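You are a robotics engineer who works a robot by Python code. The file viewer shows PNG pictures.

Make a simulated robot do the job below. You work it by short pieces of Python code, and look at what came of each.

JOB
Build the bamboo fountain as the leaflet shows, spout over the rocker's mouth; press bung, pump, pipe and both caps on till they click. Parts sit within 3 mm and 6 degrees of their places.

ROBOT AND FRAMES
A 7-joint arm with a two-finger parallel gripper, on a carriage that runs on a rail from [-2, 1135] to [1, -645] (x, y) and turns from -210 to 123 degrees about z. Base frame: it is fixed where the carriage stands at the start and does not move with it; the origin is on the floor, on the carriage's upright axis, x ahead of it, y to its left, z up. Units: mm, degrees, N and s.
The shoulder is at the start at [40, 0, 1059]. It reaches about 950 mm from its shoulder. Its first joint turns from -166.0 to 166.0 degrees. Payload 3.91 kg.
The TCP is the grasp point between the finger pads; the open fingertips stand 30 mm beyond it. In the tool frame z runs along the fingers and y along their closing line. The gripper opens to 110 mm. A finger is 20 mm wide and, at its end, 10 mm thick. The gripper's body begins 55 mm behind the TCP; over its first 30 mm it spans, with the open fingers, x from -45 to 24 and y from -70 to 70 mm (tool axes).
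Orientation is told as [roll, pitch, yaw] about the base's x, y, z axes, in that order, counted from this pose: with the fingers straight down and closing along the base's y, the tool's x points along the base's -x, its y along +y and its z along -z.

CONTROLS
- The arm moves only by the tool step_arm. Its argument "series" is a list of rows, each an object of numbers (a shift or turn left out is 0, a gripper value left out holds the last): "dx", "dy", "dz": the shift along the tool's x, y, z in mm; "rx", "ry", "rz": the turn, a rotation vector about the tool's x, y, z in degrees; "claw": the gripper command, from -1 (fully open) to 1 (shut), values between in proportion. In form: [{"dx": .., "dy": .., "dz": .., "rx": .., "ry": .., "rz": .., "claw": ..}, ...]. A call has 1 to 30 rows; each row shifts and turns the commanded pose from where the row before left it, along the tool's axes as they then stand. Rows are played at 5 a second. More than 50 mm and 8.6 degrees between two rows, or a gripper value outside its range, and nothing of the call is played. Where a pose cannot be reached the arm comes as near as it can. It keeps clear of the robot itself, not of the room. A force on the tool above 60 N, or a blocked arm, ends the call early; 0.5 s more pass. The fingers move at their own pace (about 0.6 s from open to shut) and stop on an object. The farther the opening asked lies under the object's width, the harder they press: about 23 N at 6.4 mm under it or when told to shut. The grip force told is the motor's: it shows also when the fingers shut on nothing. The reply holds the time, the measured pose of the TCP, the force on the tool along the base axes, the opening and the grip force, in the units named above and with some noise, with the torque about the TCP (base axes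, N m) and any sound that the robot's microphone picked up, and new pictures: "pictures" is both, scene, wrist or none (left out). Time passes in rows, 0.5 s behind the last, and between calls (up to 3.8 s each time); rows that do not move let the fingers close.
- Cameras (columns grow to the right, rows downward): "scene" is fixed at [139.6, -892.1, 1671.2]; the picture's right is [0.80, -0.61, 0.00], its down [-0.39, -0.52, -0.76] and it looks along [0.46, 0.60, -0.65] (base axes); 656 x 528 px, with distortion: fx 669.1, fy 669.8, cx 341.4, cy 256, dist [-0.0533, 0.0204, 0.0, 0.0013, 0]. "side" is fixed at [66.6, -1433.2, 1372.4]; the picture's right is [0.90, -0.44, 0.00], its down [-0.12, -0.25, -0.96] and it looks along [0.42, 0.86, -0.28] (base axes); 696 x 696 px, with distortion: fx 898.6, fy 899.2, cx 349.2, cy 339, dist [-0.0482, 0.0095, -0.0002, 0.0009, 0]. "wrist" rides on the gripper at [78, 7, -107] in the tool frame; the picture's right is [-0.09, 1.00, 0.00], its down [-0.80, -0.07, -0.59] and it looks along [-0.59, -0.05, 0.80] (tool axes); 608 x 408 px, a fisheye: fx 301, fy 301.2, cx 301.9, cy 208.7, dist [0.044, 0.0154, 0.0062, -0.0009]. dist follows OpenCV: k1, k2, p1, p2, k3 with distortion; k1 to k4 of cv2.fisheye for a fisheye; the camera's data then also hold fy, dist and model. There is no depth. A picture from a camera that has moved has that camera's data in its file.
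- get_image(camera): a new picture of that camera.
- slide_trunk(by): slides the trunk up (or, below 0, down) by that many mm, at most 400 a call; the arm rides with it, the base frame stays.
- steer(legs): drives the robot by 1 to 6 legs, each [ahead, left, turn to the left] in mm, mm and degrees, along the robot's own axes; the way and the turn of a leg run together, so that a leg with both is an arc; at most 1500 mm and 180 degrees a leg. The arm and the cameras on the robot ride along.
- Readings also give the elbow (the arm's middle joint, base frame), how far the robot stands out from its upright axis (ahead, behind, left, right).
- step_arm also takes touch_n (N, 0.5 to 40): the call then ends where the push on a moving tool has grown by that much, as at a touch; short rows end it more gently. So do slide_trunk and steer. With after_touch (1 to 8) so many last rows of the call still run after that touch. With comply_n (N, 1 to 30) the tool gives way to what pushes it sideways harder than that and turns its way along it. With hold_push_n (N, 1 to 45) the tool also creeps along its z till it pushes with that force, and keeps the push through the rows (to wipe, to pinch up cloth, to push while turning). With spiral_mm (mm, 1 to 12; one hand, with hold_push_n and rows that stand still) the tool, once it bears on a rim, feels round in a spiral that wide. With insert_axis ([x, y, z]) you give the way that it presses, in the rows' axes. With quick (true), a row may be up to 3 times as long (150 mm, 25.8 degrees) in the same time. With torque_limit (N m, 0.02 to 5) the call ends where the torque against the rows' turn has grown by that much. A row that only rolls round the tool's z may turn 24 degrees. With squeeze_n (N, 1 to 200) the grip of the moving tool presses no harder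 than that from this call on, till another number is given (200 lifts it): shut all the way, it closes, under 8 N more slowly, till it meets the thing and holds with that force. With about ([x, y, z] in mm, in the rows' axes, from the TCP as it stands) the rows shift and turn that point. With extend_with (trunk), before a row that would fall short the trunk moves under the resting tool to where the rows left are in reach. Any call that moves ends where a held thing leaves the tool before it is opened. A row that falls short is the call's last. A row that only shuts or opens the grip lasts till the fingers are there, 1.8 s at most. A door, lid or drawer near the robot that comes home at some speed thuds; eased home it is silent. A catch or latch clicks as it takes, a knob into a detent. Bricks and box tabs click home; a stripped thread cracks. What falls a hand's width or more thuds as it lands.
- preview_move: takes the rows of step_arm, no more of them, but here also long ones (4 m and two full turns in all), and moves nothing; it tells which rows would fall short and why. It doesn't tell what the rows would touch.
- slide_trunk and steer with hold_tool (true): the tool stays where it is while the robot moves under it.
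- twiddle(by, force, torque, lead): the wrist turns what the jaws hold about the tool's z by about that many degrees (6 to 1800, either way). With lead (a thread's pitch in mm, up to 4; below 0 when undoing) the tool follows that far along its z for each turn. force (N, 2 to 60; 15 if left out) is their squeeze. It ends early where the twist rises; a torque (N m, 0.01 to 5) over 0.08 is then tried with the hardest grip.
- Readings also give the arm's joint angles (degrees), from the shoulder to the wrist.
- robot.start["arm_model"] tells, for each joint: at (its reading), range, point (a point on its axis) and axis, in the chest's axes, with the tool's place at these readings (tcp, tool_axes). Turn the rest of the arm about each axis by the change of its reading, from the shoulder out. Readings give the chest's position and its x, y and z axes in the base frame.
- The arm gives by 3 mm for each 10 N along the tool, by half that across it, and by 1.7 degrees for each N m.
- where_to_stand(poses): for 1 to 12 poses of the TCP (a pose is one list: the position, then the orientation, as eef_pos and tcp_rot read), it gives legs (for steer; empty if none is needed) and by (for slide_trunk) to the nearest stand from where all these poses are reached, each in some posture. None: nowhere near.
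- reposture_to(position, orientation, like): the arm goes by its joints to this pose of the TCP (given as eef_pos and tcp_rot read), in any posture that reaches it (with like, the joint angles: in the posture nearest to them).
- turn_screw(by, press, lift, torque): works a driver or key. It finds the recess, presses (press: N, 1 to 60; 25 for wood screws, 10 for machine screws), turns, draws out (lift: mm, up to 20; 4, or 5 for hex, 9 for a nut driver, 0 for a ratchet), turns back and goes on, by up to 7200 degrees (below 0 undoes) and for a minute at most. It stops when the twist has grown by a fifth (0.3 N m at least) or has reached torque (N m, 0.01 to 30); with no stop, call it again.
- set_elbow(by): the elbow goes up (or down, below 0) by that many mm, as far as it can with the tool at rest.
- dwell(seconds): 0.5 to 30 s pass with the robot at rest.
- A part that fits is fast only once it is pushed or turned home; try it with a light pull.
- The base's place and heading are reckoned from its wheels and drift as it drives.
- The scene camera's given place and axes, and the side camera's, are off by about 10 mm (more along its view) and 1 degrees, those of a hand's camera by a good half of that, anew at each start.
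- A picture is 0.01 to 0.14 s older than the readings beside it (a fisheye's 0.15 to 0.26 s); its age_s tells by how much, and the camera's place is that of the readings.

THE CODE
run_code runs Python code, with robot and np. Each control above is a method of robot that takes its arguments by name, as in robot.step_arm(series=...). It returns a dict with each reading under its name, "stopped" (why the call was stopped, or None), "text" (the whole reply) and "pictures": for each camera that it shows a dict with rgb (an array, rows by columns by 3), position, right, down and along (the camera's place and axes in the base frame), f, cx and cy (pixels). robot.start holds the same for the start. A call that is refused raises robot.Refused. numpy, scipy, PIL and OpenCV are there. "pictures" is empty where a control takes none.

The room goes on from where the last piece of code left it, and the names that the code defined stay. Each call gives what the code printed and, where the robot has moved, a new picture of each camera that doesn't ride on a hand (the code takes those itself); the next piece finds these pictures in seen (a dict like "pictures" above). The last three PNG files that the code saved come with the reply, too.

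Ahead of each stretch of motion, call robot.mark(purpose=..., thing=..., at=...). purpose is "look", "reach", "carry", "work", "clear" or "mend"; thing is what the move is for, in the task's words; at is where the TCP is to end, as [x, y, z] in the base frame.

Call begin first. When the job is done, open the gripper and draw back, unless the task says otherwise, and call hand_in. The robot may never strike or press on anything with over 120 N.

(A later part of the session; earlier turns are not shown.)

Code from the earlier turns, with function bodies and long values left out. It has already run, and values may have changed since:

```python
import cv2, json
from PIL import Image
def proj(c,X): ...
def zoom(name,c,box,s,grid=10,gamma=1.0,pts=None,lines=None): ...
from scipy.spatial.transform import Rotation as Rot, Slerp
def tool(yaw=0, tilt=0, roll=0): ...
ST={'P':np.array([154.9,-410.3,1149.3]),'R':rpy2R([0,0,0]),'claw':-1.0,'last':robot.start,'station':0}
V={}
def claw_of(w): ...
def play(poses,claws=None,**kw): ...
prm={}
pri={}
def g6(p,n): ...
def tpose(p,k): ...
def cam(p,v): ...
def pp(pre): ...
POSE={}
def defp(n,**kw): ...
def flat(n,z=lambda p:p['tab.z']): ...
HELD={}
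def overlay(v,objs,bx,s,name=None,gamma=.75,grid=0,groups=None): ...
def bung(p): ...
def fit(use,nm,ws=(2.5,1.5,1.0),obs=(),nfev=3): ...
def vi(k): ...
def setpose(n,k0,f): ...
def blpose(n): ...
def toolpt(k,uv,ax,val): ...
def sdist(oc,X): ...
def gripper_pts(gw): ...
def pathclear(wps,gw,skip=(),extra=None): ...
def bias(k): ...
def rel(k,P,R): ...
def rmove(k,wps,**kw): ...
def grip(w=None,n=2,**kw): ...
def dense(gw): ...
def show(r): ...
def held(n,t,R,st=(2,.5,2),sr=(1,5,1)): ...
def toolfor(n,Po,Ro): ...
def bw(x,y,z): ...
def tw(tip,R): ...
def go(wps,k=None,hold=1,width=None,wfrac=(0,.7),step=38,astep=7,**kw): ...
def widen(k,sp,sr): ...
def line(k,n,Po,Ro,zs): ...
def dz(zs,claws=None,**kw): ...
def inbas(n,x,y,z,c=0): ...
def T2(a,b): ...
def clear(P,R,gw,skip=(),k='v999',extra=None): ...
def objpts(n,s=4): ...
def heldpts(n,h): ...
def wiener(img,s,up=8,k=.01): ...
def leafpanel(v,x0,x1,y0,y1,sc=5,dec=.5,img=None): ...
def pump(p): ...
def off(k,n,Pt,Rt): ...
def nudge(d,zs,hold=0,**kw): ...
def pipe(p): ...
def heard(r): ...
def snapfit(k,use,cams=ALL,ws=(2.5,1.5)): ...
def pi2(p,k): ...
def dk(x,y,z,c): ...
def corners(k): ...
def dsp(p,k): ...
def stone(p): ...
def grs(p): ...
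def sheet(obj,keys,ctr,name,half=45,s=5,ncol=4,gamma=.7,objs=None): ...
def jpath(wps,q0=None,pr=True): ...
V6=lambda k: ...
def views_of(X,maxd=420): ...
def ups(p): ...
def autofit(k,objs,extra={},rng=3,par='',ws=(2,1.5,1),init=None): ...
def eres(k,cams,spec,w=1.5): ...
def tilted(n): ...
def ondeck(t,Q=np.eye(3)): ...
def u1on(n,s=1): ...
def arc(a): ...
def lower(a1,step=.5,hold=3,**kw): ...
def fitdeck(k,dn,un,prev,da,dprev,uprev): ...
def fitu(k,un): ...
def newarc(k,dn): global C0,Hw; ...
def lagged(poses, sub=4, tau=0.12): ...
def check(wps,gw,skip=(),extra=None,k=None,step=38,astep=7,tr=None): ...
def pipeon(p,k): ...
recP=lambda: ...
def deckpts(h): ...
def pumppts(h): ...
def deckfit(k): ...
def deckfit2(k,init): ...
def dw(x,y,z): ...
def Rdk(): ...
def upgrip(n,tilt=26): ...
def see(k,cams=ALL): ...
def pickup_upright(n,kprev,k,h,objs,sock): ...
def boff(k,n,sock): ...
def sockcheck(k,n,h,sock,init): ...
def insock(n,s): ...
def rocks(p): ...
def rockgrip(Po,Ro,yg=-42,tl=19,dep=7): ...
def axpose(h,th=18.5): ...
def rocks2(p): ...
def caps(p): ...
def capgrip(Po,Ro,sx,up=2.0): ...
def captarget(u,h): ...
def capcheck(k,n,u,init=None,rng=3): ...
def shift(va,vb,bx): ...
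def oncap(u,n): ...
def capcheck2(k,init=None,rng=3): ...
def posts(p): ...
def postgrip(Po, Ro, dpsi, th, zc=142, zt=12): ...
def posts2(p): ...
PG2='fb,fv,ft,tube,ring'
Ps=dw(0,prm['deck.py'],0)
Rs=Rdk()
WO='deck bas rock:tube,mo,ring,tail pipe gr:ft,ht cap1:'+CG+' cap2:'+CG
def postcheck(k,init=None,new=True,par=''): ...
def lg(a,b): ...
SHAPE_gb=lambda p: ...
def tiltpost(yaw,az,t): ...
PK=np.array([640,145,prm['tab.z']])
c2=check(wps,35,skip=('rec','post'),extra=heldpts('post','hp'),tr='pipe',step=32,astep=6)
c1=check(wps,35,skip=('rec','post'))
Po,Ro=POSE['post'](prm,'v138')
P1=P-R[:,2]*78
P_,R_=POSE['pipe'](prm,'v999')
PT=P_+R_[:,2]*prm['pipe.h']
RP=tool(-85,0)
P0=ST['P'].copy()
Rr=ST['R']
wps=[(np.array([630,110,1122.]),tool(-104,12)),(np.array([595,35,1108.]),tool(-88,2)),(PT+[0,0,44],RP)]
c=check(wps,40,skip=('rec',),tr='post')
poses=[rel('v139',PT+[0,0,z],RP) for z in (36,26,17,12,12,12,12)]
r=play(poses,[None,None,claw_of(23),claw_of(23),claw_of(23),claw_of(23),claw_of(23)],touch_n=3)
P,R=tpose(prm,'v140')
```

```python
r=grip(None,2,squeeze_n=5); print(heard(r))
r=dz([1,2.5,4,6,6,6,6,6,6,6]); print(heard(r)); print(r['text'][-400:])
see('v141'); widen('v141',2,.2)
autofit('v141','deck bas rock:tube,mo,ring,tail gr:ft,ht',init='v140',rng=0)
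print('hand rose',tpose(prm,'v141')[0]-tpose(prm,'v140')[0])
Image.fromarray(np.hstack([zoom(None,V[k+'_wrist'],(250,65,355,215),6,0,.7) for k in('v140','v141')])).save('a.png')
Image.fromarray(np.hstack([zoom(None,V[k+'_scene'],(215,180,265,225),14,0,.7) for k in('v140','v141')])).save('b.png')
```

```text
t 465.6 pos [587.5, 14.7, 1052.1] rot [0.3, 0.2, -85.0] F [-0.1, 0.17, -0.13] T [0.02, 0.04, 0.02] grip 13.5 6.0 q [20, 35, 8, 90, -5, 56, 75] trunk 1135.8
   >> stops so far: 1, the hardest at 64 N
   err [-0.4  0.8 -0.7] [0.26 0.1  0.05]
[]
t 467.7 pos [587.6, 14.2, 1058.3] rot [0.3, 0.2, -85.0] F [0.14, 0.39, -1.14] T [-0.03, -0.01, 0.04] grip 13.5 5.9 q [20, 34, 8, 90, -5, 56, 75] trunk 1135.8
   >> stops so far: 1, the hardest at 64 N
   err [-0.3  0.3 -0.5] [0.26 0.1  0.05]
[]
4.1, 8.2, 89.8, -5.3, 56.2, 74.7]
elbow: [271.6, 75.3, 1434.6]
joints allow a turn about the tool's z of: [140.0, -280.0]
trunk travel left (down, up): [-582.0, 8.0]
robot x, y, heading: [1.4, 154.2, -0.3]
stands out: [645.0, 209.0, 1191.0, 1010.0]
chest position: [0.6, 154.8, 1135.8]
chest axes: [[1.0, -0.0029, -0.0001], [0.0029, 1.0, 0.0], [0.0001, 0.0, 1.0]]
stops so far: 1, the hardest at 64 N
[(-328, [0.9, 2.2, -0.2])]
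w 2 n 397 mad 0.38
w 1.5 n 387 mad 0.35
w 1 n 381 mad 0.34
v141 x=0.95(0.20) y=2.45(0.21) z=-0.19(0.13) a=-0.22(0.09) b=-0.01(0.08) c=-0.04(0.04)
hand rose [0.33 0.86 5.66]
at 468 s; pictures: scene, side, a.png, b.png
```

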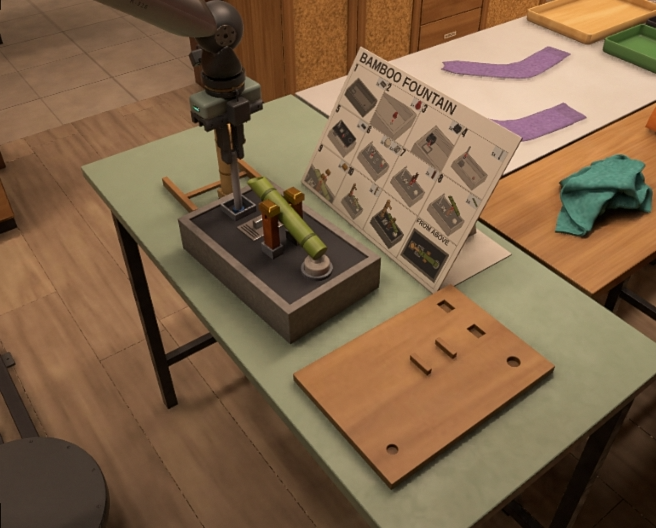

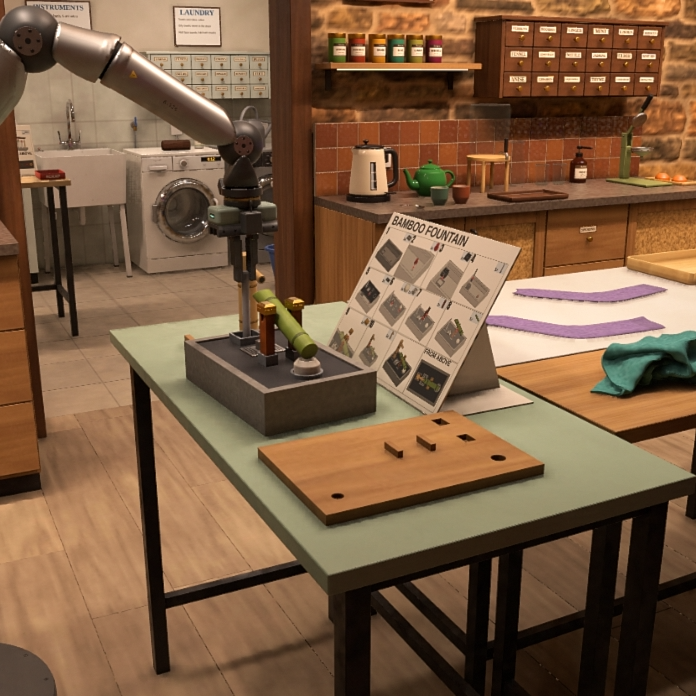

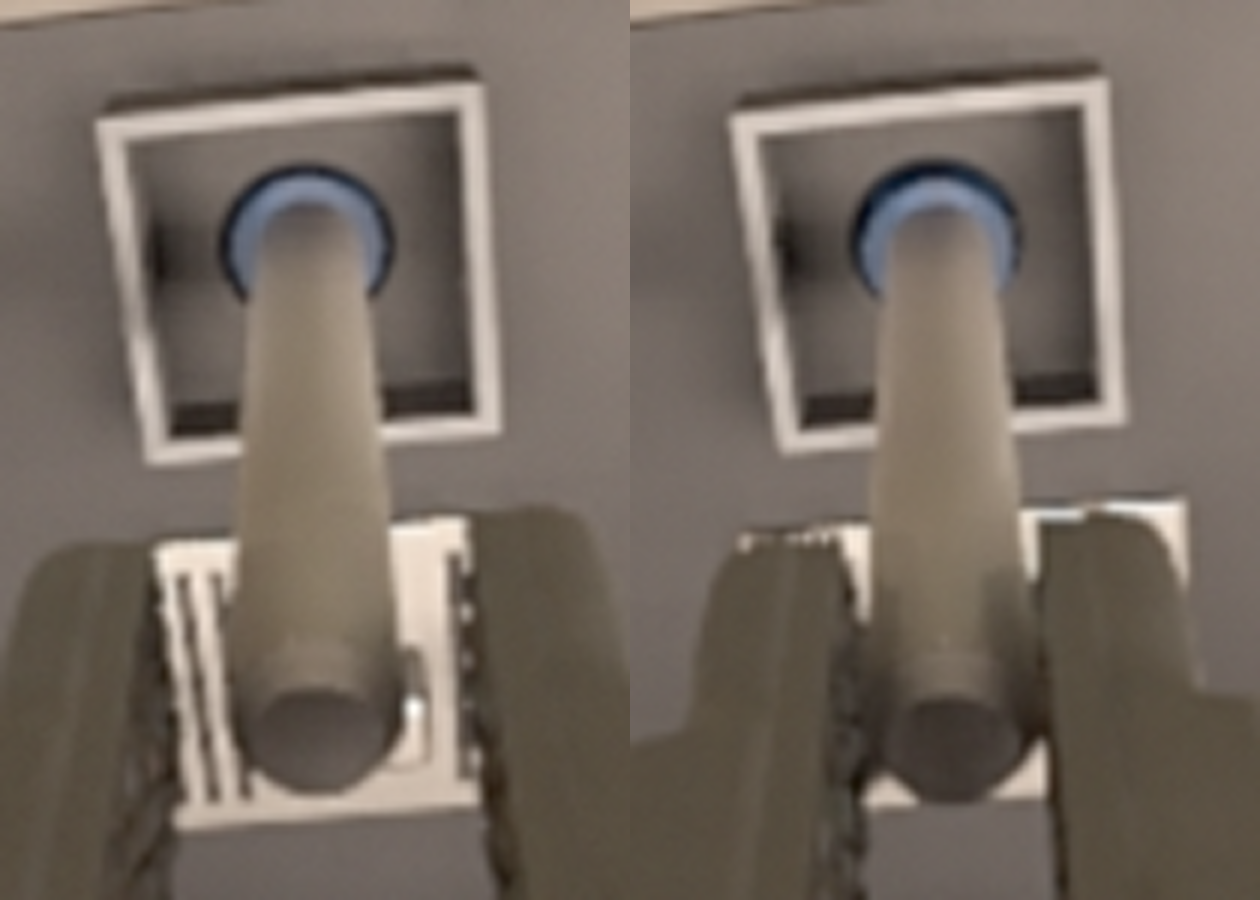

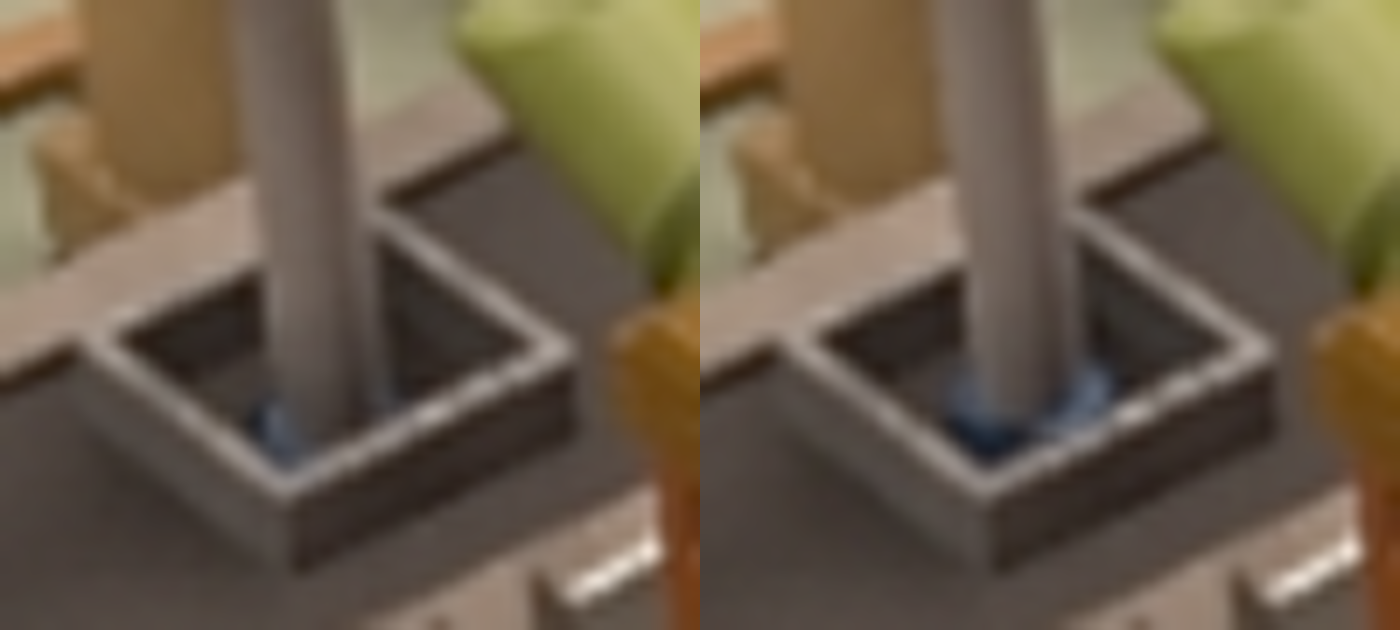

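```python
r=dz([1.5,1.5],squeeze_n=200); print(heard(r))
r=dz([-2,-4,-6,-7.5,-9,-11,-13,-15,-17,-17,-17],touch_n=24); print(r['stopped'],heard(r))
```

```text
t 468.5 pos [588.1, 15.1, 1058.5] rot [0.3, 0.2, -85.0] F [0.8, 0.3, -1.2] T [-0.03, 0.01, 0.0] grip 13.0 22.7 q [20, 34, 8, 90, -5, 56, 75] trunk 1135.8
   >> stops so far: 1, the hardest at 64 N
   err [ 0.2  1.2 -1.8] [0.26 0.1  0.05]
[]
t 470.9 pos [588.0, 14.7, 1051.0] rot [0.5, 0.0, -85.2] F [-1.77, 0.74, 15.35] T [0.01, 0.14, -0.02] grip 13.0 23.1 q [20, 35, 8, 90, -5, 55, 75] trunk 1137.3
   >> stops so far: 1, the hardest at 64 N
   err [0.1 0.8 7.7] [ 0.08 -0.11 -0.15]
None []
at 471 s; pictures: scene, side
```

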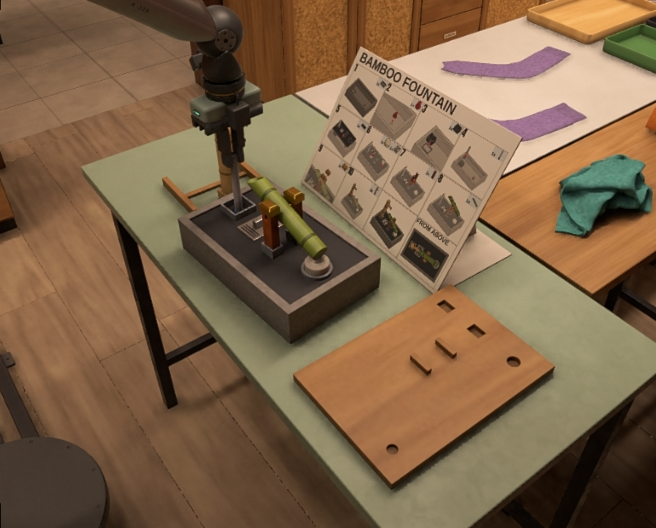

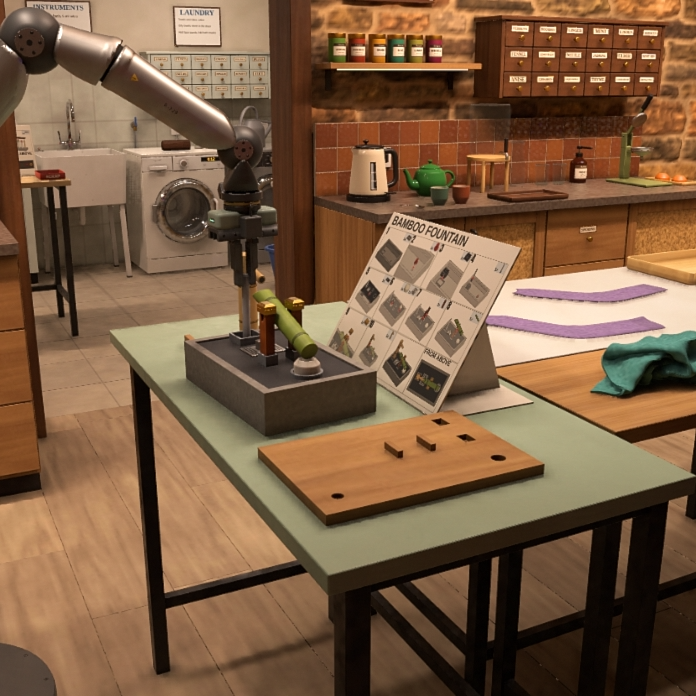

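```python
r=dz([-2,-4,-6,-6,-6]); print(r['stopped'],heard(r))
```

```text
t 472.0 pos [588.1, 14.7, 1044.3] rot [0.3, 0.0, -85.1] F [-1.24, 0.08, 15.64] T [-0.01, 0.17, 0.0] grip 13.0 22.5 q [20, 35, 8, 90, -5, 55, 75] trunk 1137.3
   >> stops so far: 1, the hardest at 64 N
   err [0.2 0.8 7. ] [ 0.06  0.09 -0.05]
None []
at 472 s; pictures: scene, side
```

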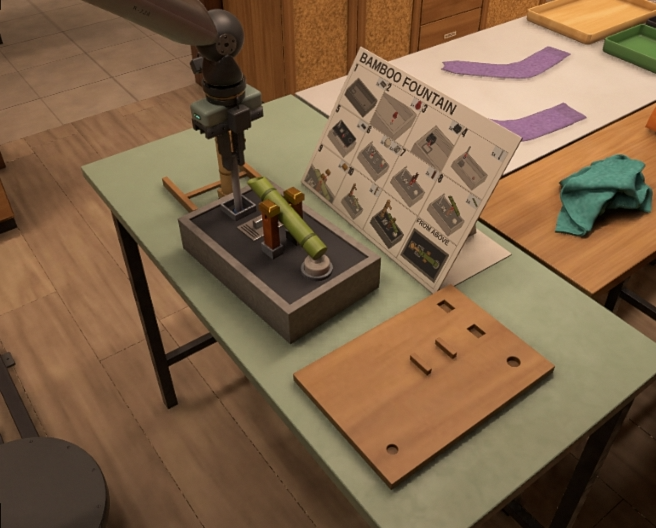

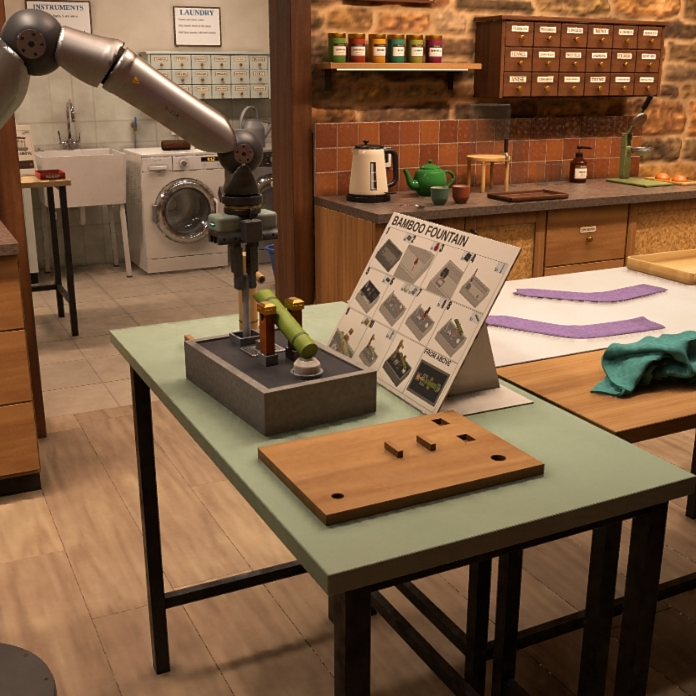

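```python
zr=1045.0; z0=ST['P'][2]
r=dz([zr-z0-3,zr-z0,zr-z0+4,zr-z0+8,zr-z0+10,zr-z0+10,zr-z0+10]); print(heard(r))
see('v142'); widen('v142',2,.2)
autofit('v142','deck bas rock:tube,mo,ring,tail gr:ft,ht',init='v140',rng=0)
r=dz([-2,-4,-6,-8,-10,-11.5,-13],touch_n=3); print(r['stopped'],heard(r))
see('v143'); widen('v143',2,.2)
autofit('v143','deck bas rock:tube,mo,ring,tail gr:ft,ht',init='v140',rng=0)
print('lift was',tpose(prm,'v142')[0]-tpose(prm,'v143')[0])
Image.fromarray(np.hstack([zoom(None,V[k+'_scene'],(215,180,265,225),11,0,.7) for k in('v140','v142','v143')])).save('b.png')
```

```text
t 473.6 pos [586.6, 12.8, 1053.0] rot [0.1, 0.0, -85.2] F [-0.21, -0.58, -5.52] T [-0.06, 0.03, -0.02] grip 13.0 23.0 q [20, 34, 8, 90, -5, 56, 75] trunk 1137.0
   >> stops so far: 1, the hardest at 64 N
   err [-1.3 -1.1 -2. ] [ 0.04  0.28 -0.15]
[]
[(-340, [0.1, 2.3, 0.1])]
w 2 n 402 mad 0.38
w 1.5 n 401 mad 0.39
w 1 n 394 mad 0.38
v142 x=-0.10(0.18) y=2.47(0.19) z=0.05(0.12) a=-0.17(0.08) b=-0.13(0.07) c=0.05(0.04)
t 474.9 pos [586.8, 15.0, 1049.8] rot [0.4, 0.1, -85.2] F [-0.6, -0.5, -0.9] T [-0.01, 0.04, 0.0] grip 13.0 22.3 q [20, 35, 8, 90, -5, 55, 74] trunk 1137.0
   >> stops so far: 1, the hardest at 64 N
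   >> stopped in row 4: the force on the tool changed by as much as was asked; the commanded pose now lies on the row's line, as far along as the tool got
stopped in row 4: the force on the tool changed by as much as was asked; the commanded pose now lies on the row's line, as far along as the tool got []
[(-338, [0.3, 1.4, 1.0])]
w 2 n 399 mad 0.39
w 1.5 n 400 mad 0.39
w 1 n 396 mad 0.38
v143 x=0.14(0.19) y=1.34(0.18) z=1.05(0.12) a=-0.07(0.08) b=-0.11(0.08) c=0.07(0.04)
lift was [-0.09  0.42  1.63]
at 475 s; pictures: scene, side, b.png
```

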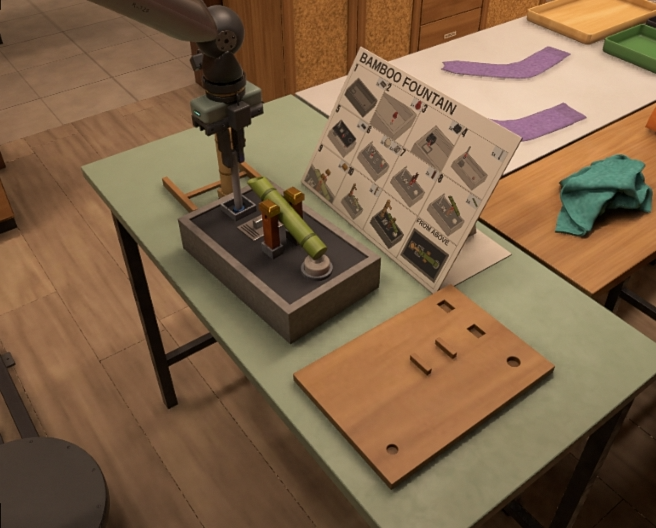

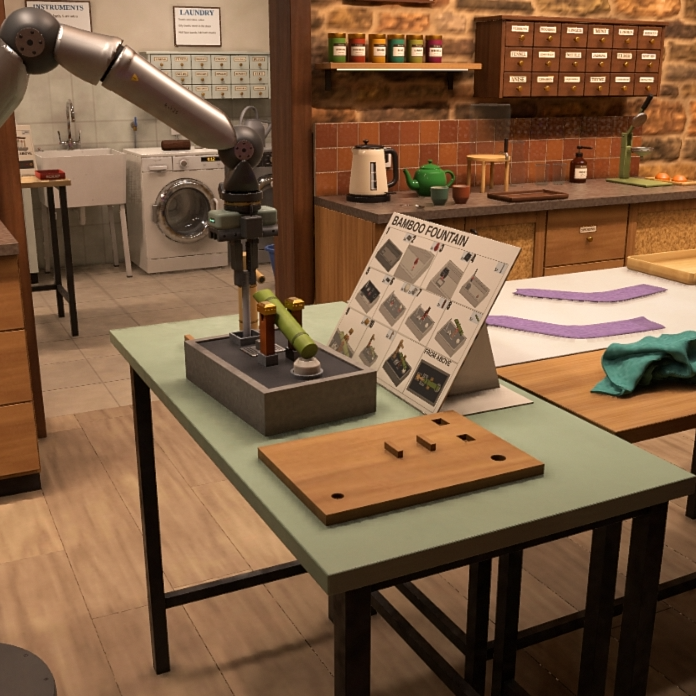

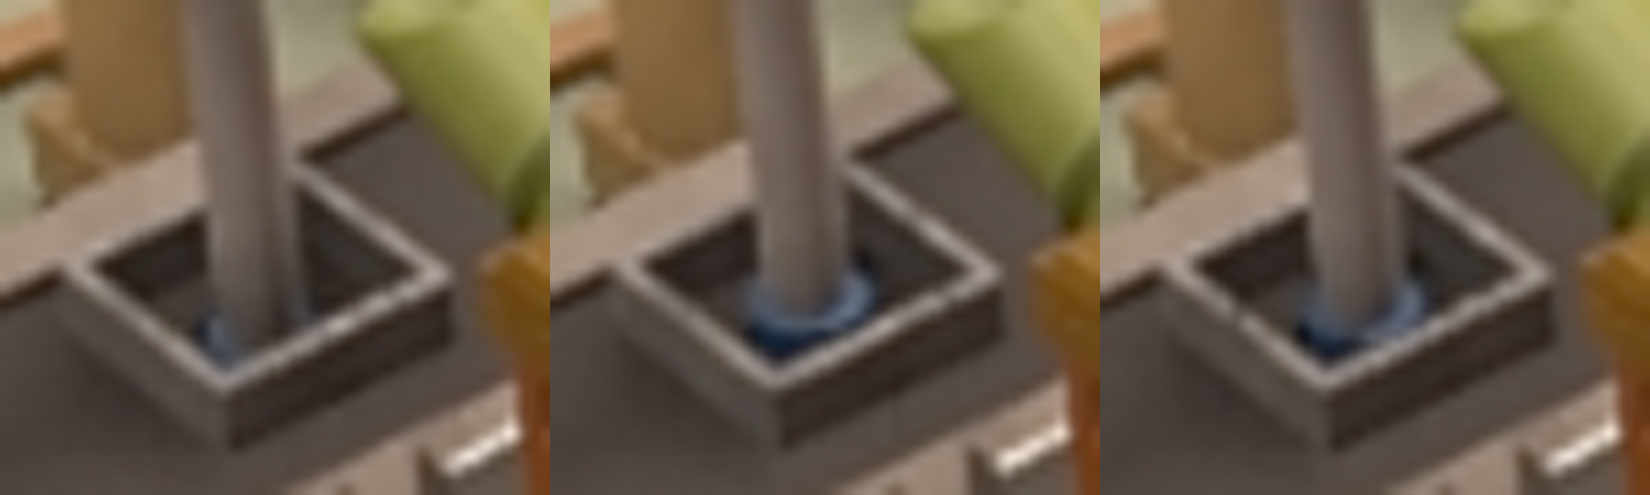

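```python
for k in('v140','v141','v142','v143'):
    P,R=tpose(prm,k); print(k,Rs.T@(P-Ps),np.degrees(Rot.from_matrix(R@RP.T).as_rotvec()))
defp('pq',x=(0,2),y=(0,2),z=(7,2),a=(0,1),b=(0,1),c=(0,.001))
_pp2=POSE['pipe']
POSE['pipe']=lambda p,k:(lambda P,R:(P+g6(p,'pq')[0],g6(p,'pq')[1]@R))(*_pp2(p,k)) if vi(k)==143 else _pp2(p,k)
fit({'v143_wrist':'pipe','v143_scene':'pipe','v143_side':'pipe'},'pq',ws=(2.5,2,1.5,1)); pp('pq')
Image.fromarray(np.hstack([overlay(k+'_wrist',['deck','pipe'],(260,70,345,200),7,None,.7) for k in('v140','v143')])).save('a.png')
```

```text
v140 [  0.42  -0.12 136.15] [-0.   -0.35 -0.15]
v141 [  0.82   0.71 141.81] [-0.07 -0.27 -0.14]
v142 [ -0.09  -0.09 136.49] [-0.16 -0.2  -0.11]
v143 [ -0.04  -0.52 134.85] [ 0.03 -0.38 -0.1 ]
w 2.5 n 149 mad 0.63
w 2 n 154 mad 0.64
w 1.5 n 154 mad 0.64
w 1 n 148 mad 0.59
pq x=0.32(0.10) y=-0.01(0.18) z=6.78(0.20) a=0.36(0.10) b=-0.16(0.06) c=0.00(0.00)
at 475 s; pictures: a.png
```

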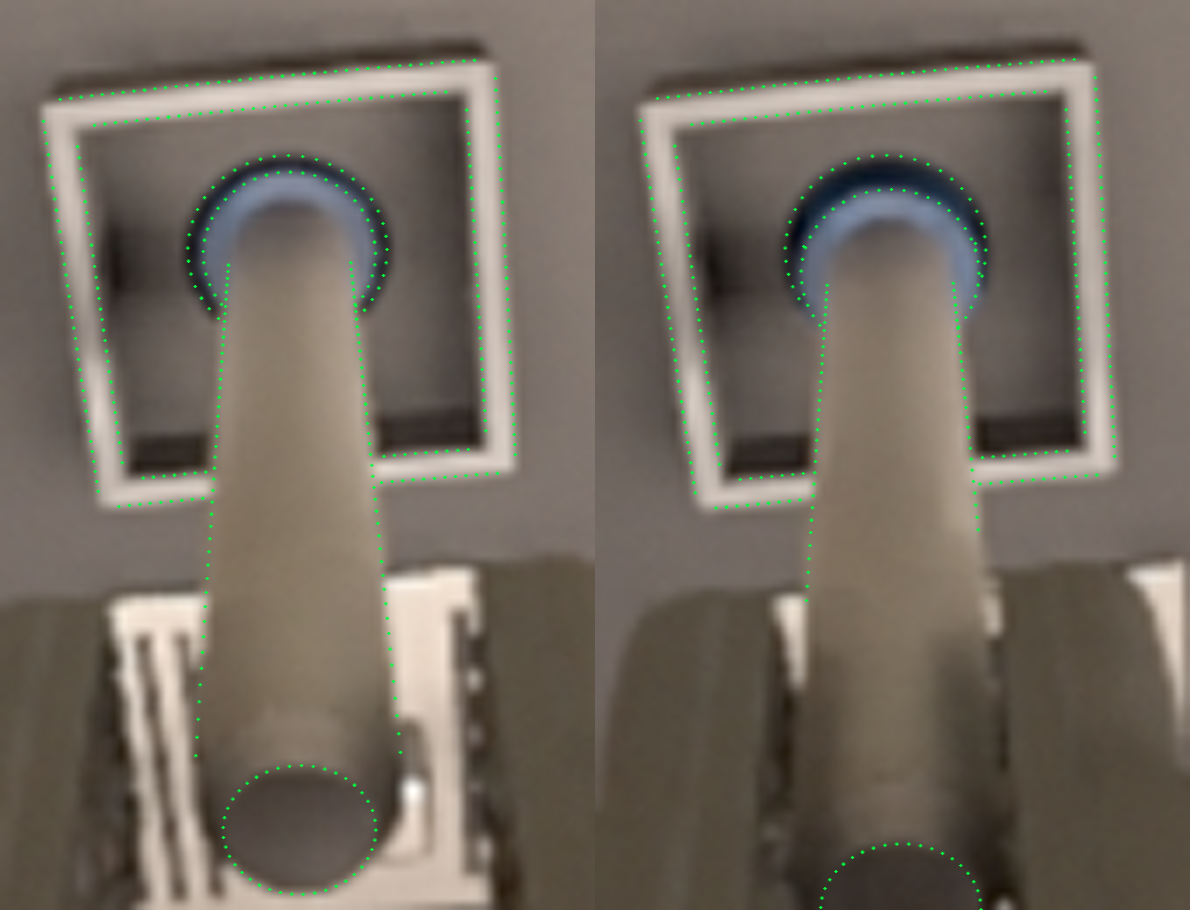

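```python
r=nudge((-0.6,0),[0.3,-1,-2.5,-4,-5.5,-7,-8.5,-10],touch_n=3); print(r['stopped'],heard(r))
see('v144'); widen('v144',2,.2)
autofit('v144','deck bas rock:tube,mo,ring,tail gr:ft,ht',init='v140',rng=0)
POSE['pipe']=lambda p,k:(lambda P,R:(P+g6(p,'pq')[0],g6(p,'pq')[1]@R))(*_pp2(p,k)) if vi(k)==144 else _pp2(p,k)
prm['pq.z']=6.8+(tpose(prm,'v144')[0]-tpose(prm,'v143')[0])[2]; pri['pq.z']=(prm['pq.z'],2)
fit({'v144_wrist':'pipe','v144_scene':'pipe','v144_side':'pipe'},'pq',ws=(2.5,2,1.5,1)); pp('pq')
Image.fromarray(np.hstack([overlay(k+'_wrist',['deck','pipe'],(260,70,345,200),7,None,.7) for k in('v140','v144')])).save('a.png')
```

```text
t 476.9 pos [586.7, 15.3, 1046.4] rot [0.3, 0.0, -85.1] F [0.1, -0.6, -0.5] T [-0.03, 0.01, 0.02] grip 13.0 22.8 q [20, 35, 8, 90, -5, 55, 74] trunk 1137.0
   >> stops so far: 1, the hardest at 64 N
   >> stopped in row 7: the force on the tool changed by as much as was asked; the commanded pose now lies on the row's line, as far along as the tool got
stopped in row 7: the force on the tool changed by as much as was asked; the commanded pose now lies on the row's line, as far along as the tool got []
changed between frames wrist 66148
[(-351, [0.6, 1.9, 0.1])]
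w 2 n 413 mad 0.41
w 1.5 n 413 mad 0.4
w 1 n 411 mad 0.4
v144 x=0.43(0.17) y=1.91(0.16) z=0.12(0.11) a=-0.12(0.07) b=-0.11(0.07) c=0.02(0.04)
w 2.5 n 142 mad 0.51
w 2 n 142 mad 0.59
w 1.5 n 143 mad 0.54
w 1 n 139 mad 0.52
pq x=-0.30(0.11) y=0.42(0.18) z=1.69(0.22) a=0.31(0.10) b=-0.14(0.07) c=0.00(0.00)
at 477 s; pictures: scene, side, a.png
```

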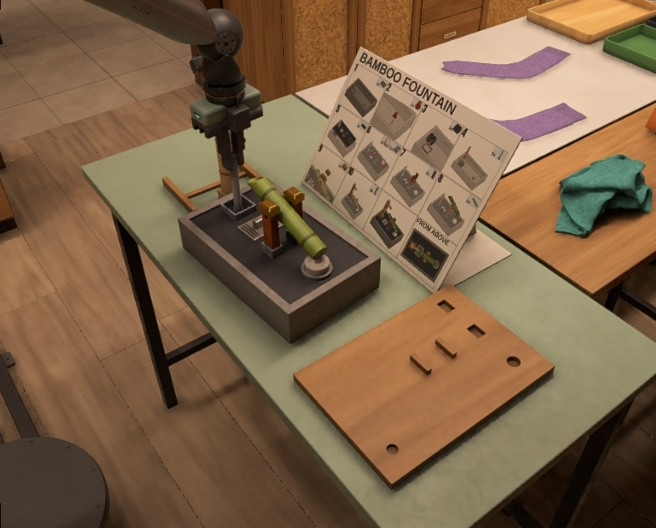

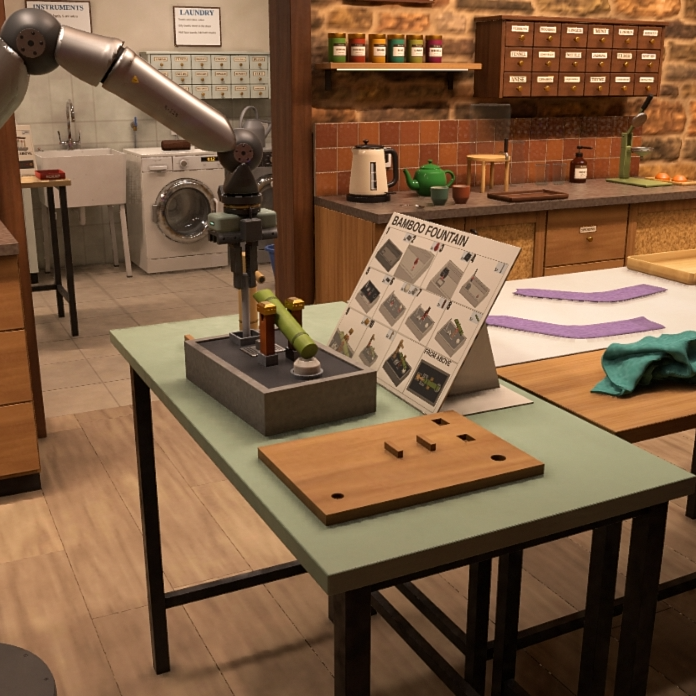

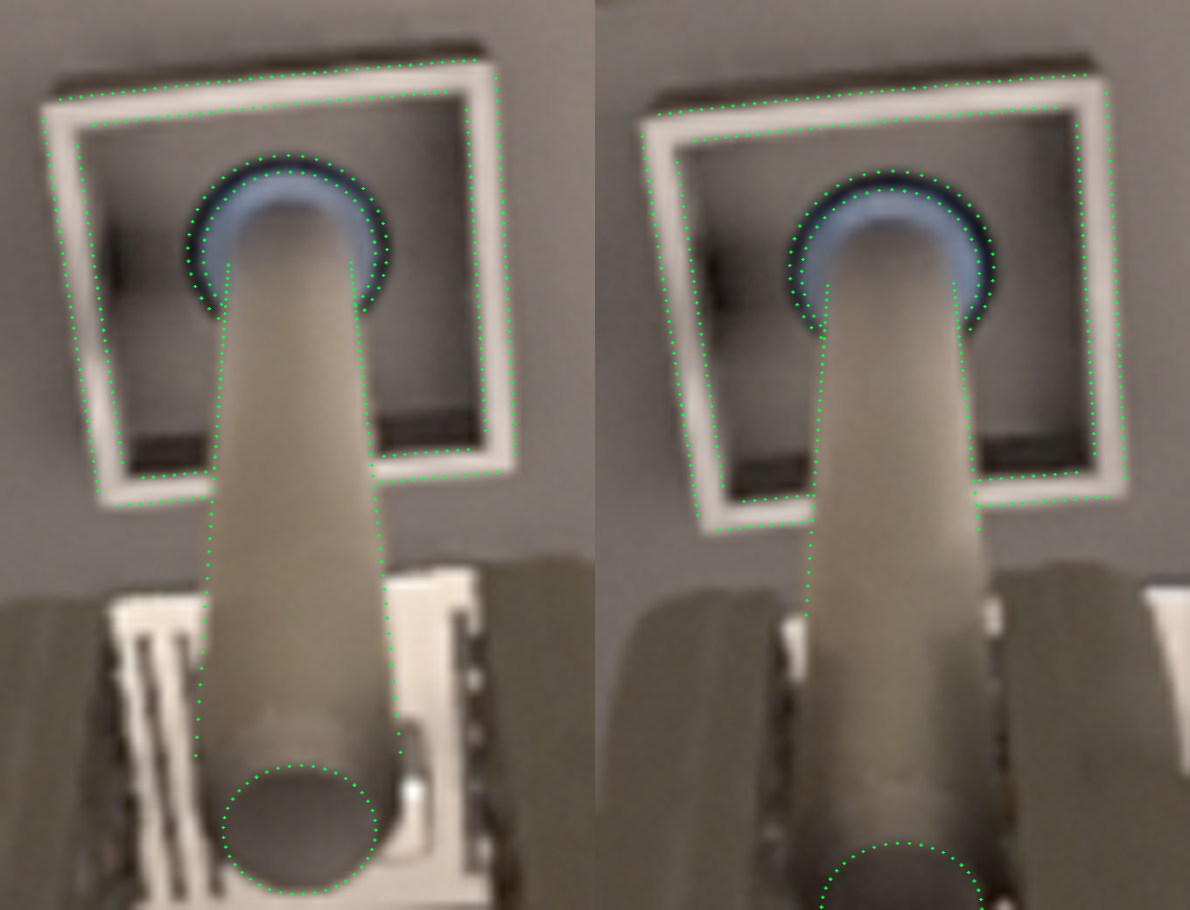

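```python
r=dz([-2,-4,-6,-8,-8,-8]); print(r['stopped'],heard(r))
```

```text
t 478.2 pos [587.2, 14.8, 1044.5] rot [0.3, -0.1, -85.1] F [-1.16, 0.13, 12.98] T [0.04, 0.1, 0.0] grip 13.0 22.7 q [20, 35, 7, 90, -5, 54, 75] trunk 1137.2
   >> stops so far: 1, the hardest at 64 N
   err [ 0.5 -0.5  6.1] [-0.1  -0.01 -0.  ]
None []
at 478 s; pictures: scene, side
```

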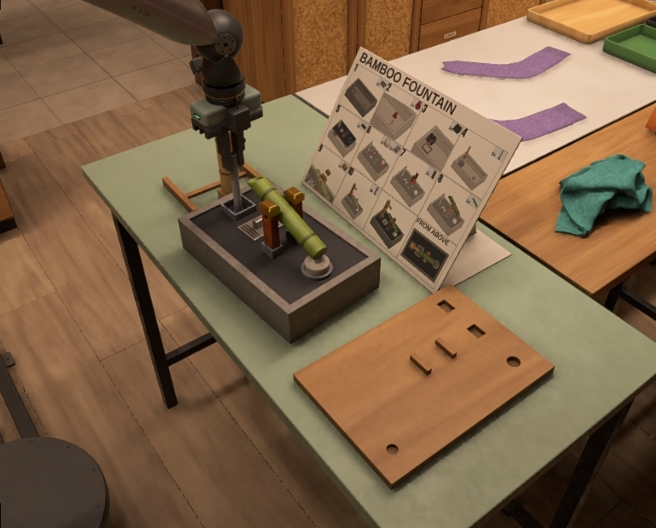

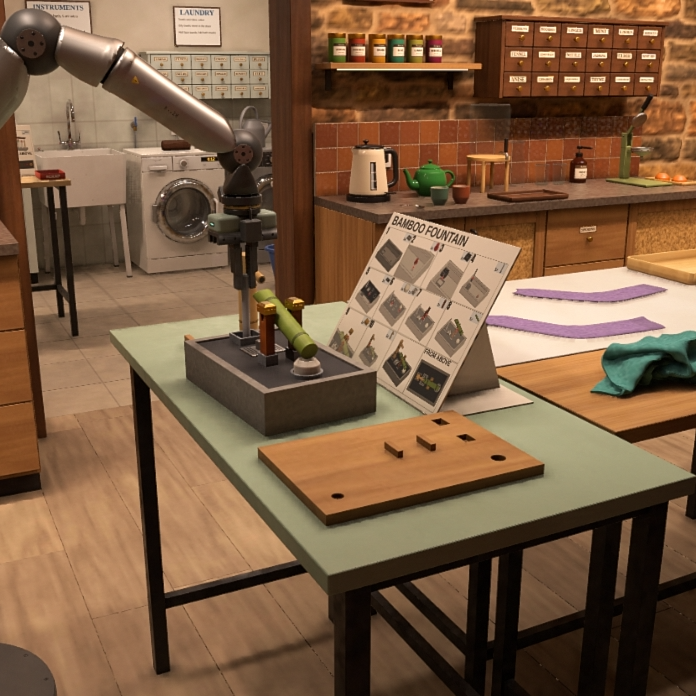

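```python
r=dz([3,5.5,5.5]); r=grip(36,2); print(heard(r))
r=dz([10,25,42,58],touch_n=4); print(r['stopped'],heard(r))
POSE['pipe']=_pp2
def wire(k,Ls,bx,s,gamma=.5):
    P,R=tpose(prm,k.split('_')[0]); c_=cam(prm,k); im=zoom(None,V[k],bx,s,0,gamma)
    for L in Ls:
        uv=proj(c_,np.array(L,float)@R.T+P); cv2.polylines(im,[np.round((uv-bx[:2]+.5)*s-.5).astype(np.int32)],False,(0,255,0),1,cv2.LINE_AA)
    return im
ims=[]
for k in ['v113_side','v114_side','v126_side']:
    P,R=tpose(prm,k.split('_')[0]); u,v=proj(cam(prm,k),np.array([P-R[:,2]*62]))[0].round().astype(int)
    ims.append(wire(k,[[(24,-55,-100),(24,-55,-55),(-24,-55,-55),(-24,-55,-100)],[(-24,-15,-66),(-45,-15,-66),(-45,-15,-102)],[(24,-55,-55),(24,55,-55)]],(u-30,v-38,u+42,v+32),9))
Image.fromarray(np.hstack(ims)).save('a.png')
ims=[]
for k in ['v135_side','v107_side','v140_side']:
    P,R=tpose(prm,k.split('_')[0]); u,v=proj(cam(prm,k),np.array([P-R[:,2]*62]))[0].round().astype(int)
    ims.append(wire(k,[[(-24,-55,-100),(-24,-55,-55),(-24,55,-55),(-24,55,-100)],[(-45,-15,-102),(-45,-15,-66),(-45,15,-66),(-45,15,-102)]],(u-46,v-38,u+46,v+32),7))
Image.fromarray(np.hstack(ims)).save('b.png')
```

```text
t 478.9 pos [587.3, 14.7, 1044.6] rot [0.3, -0.1, -85.1] F [-0.2, 0.0, 1.7] T [-0.02, 0.01, 0.01] grip 13.0 22.9 q [19, 35, 7, 90, -5, 55, 74] trunk 1136.9
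   >> stops so far: 1, the hardest at 64 N
   err [ 0.6 -0.6  0.7] [-0.1  -0.01 -0.  ]
t 479.7 pos [586.1, 14.4, 1043.3] rot [0.2, -0.1, -85.1] F [-0.13, -0.03, 0.81] T [0.01, -0.02, 0.01] grip 35.9 0.1 q [19, 35, 7, 91, -5, 54, 75] trunk 1137.7
   >> stops so far: 1, the hardest at 64 N
   err [-0.6 -0.9 -0.6] [-0.11  0.09 -0.  ]
[]
t 482.4 pos [587.0, 14.0, 1101.4] rot [0.2, -0.1, -85.1] F [-0.4, 0.5, -0.2] T [-0.02, -0.02, 0.05] grip 35.9 0.0 q [19, 31, 7, 87, -4, 62, 74] trunk 1137.7
   >> stops so far: 1, the hardest at 64 N
   err [ 0.3 -1.3 -0.5] [-0.11  0.09 -0.  ]
None []
at 482 s; pictures: scene, side, a.png, b.png
```

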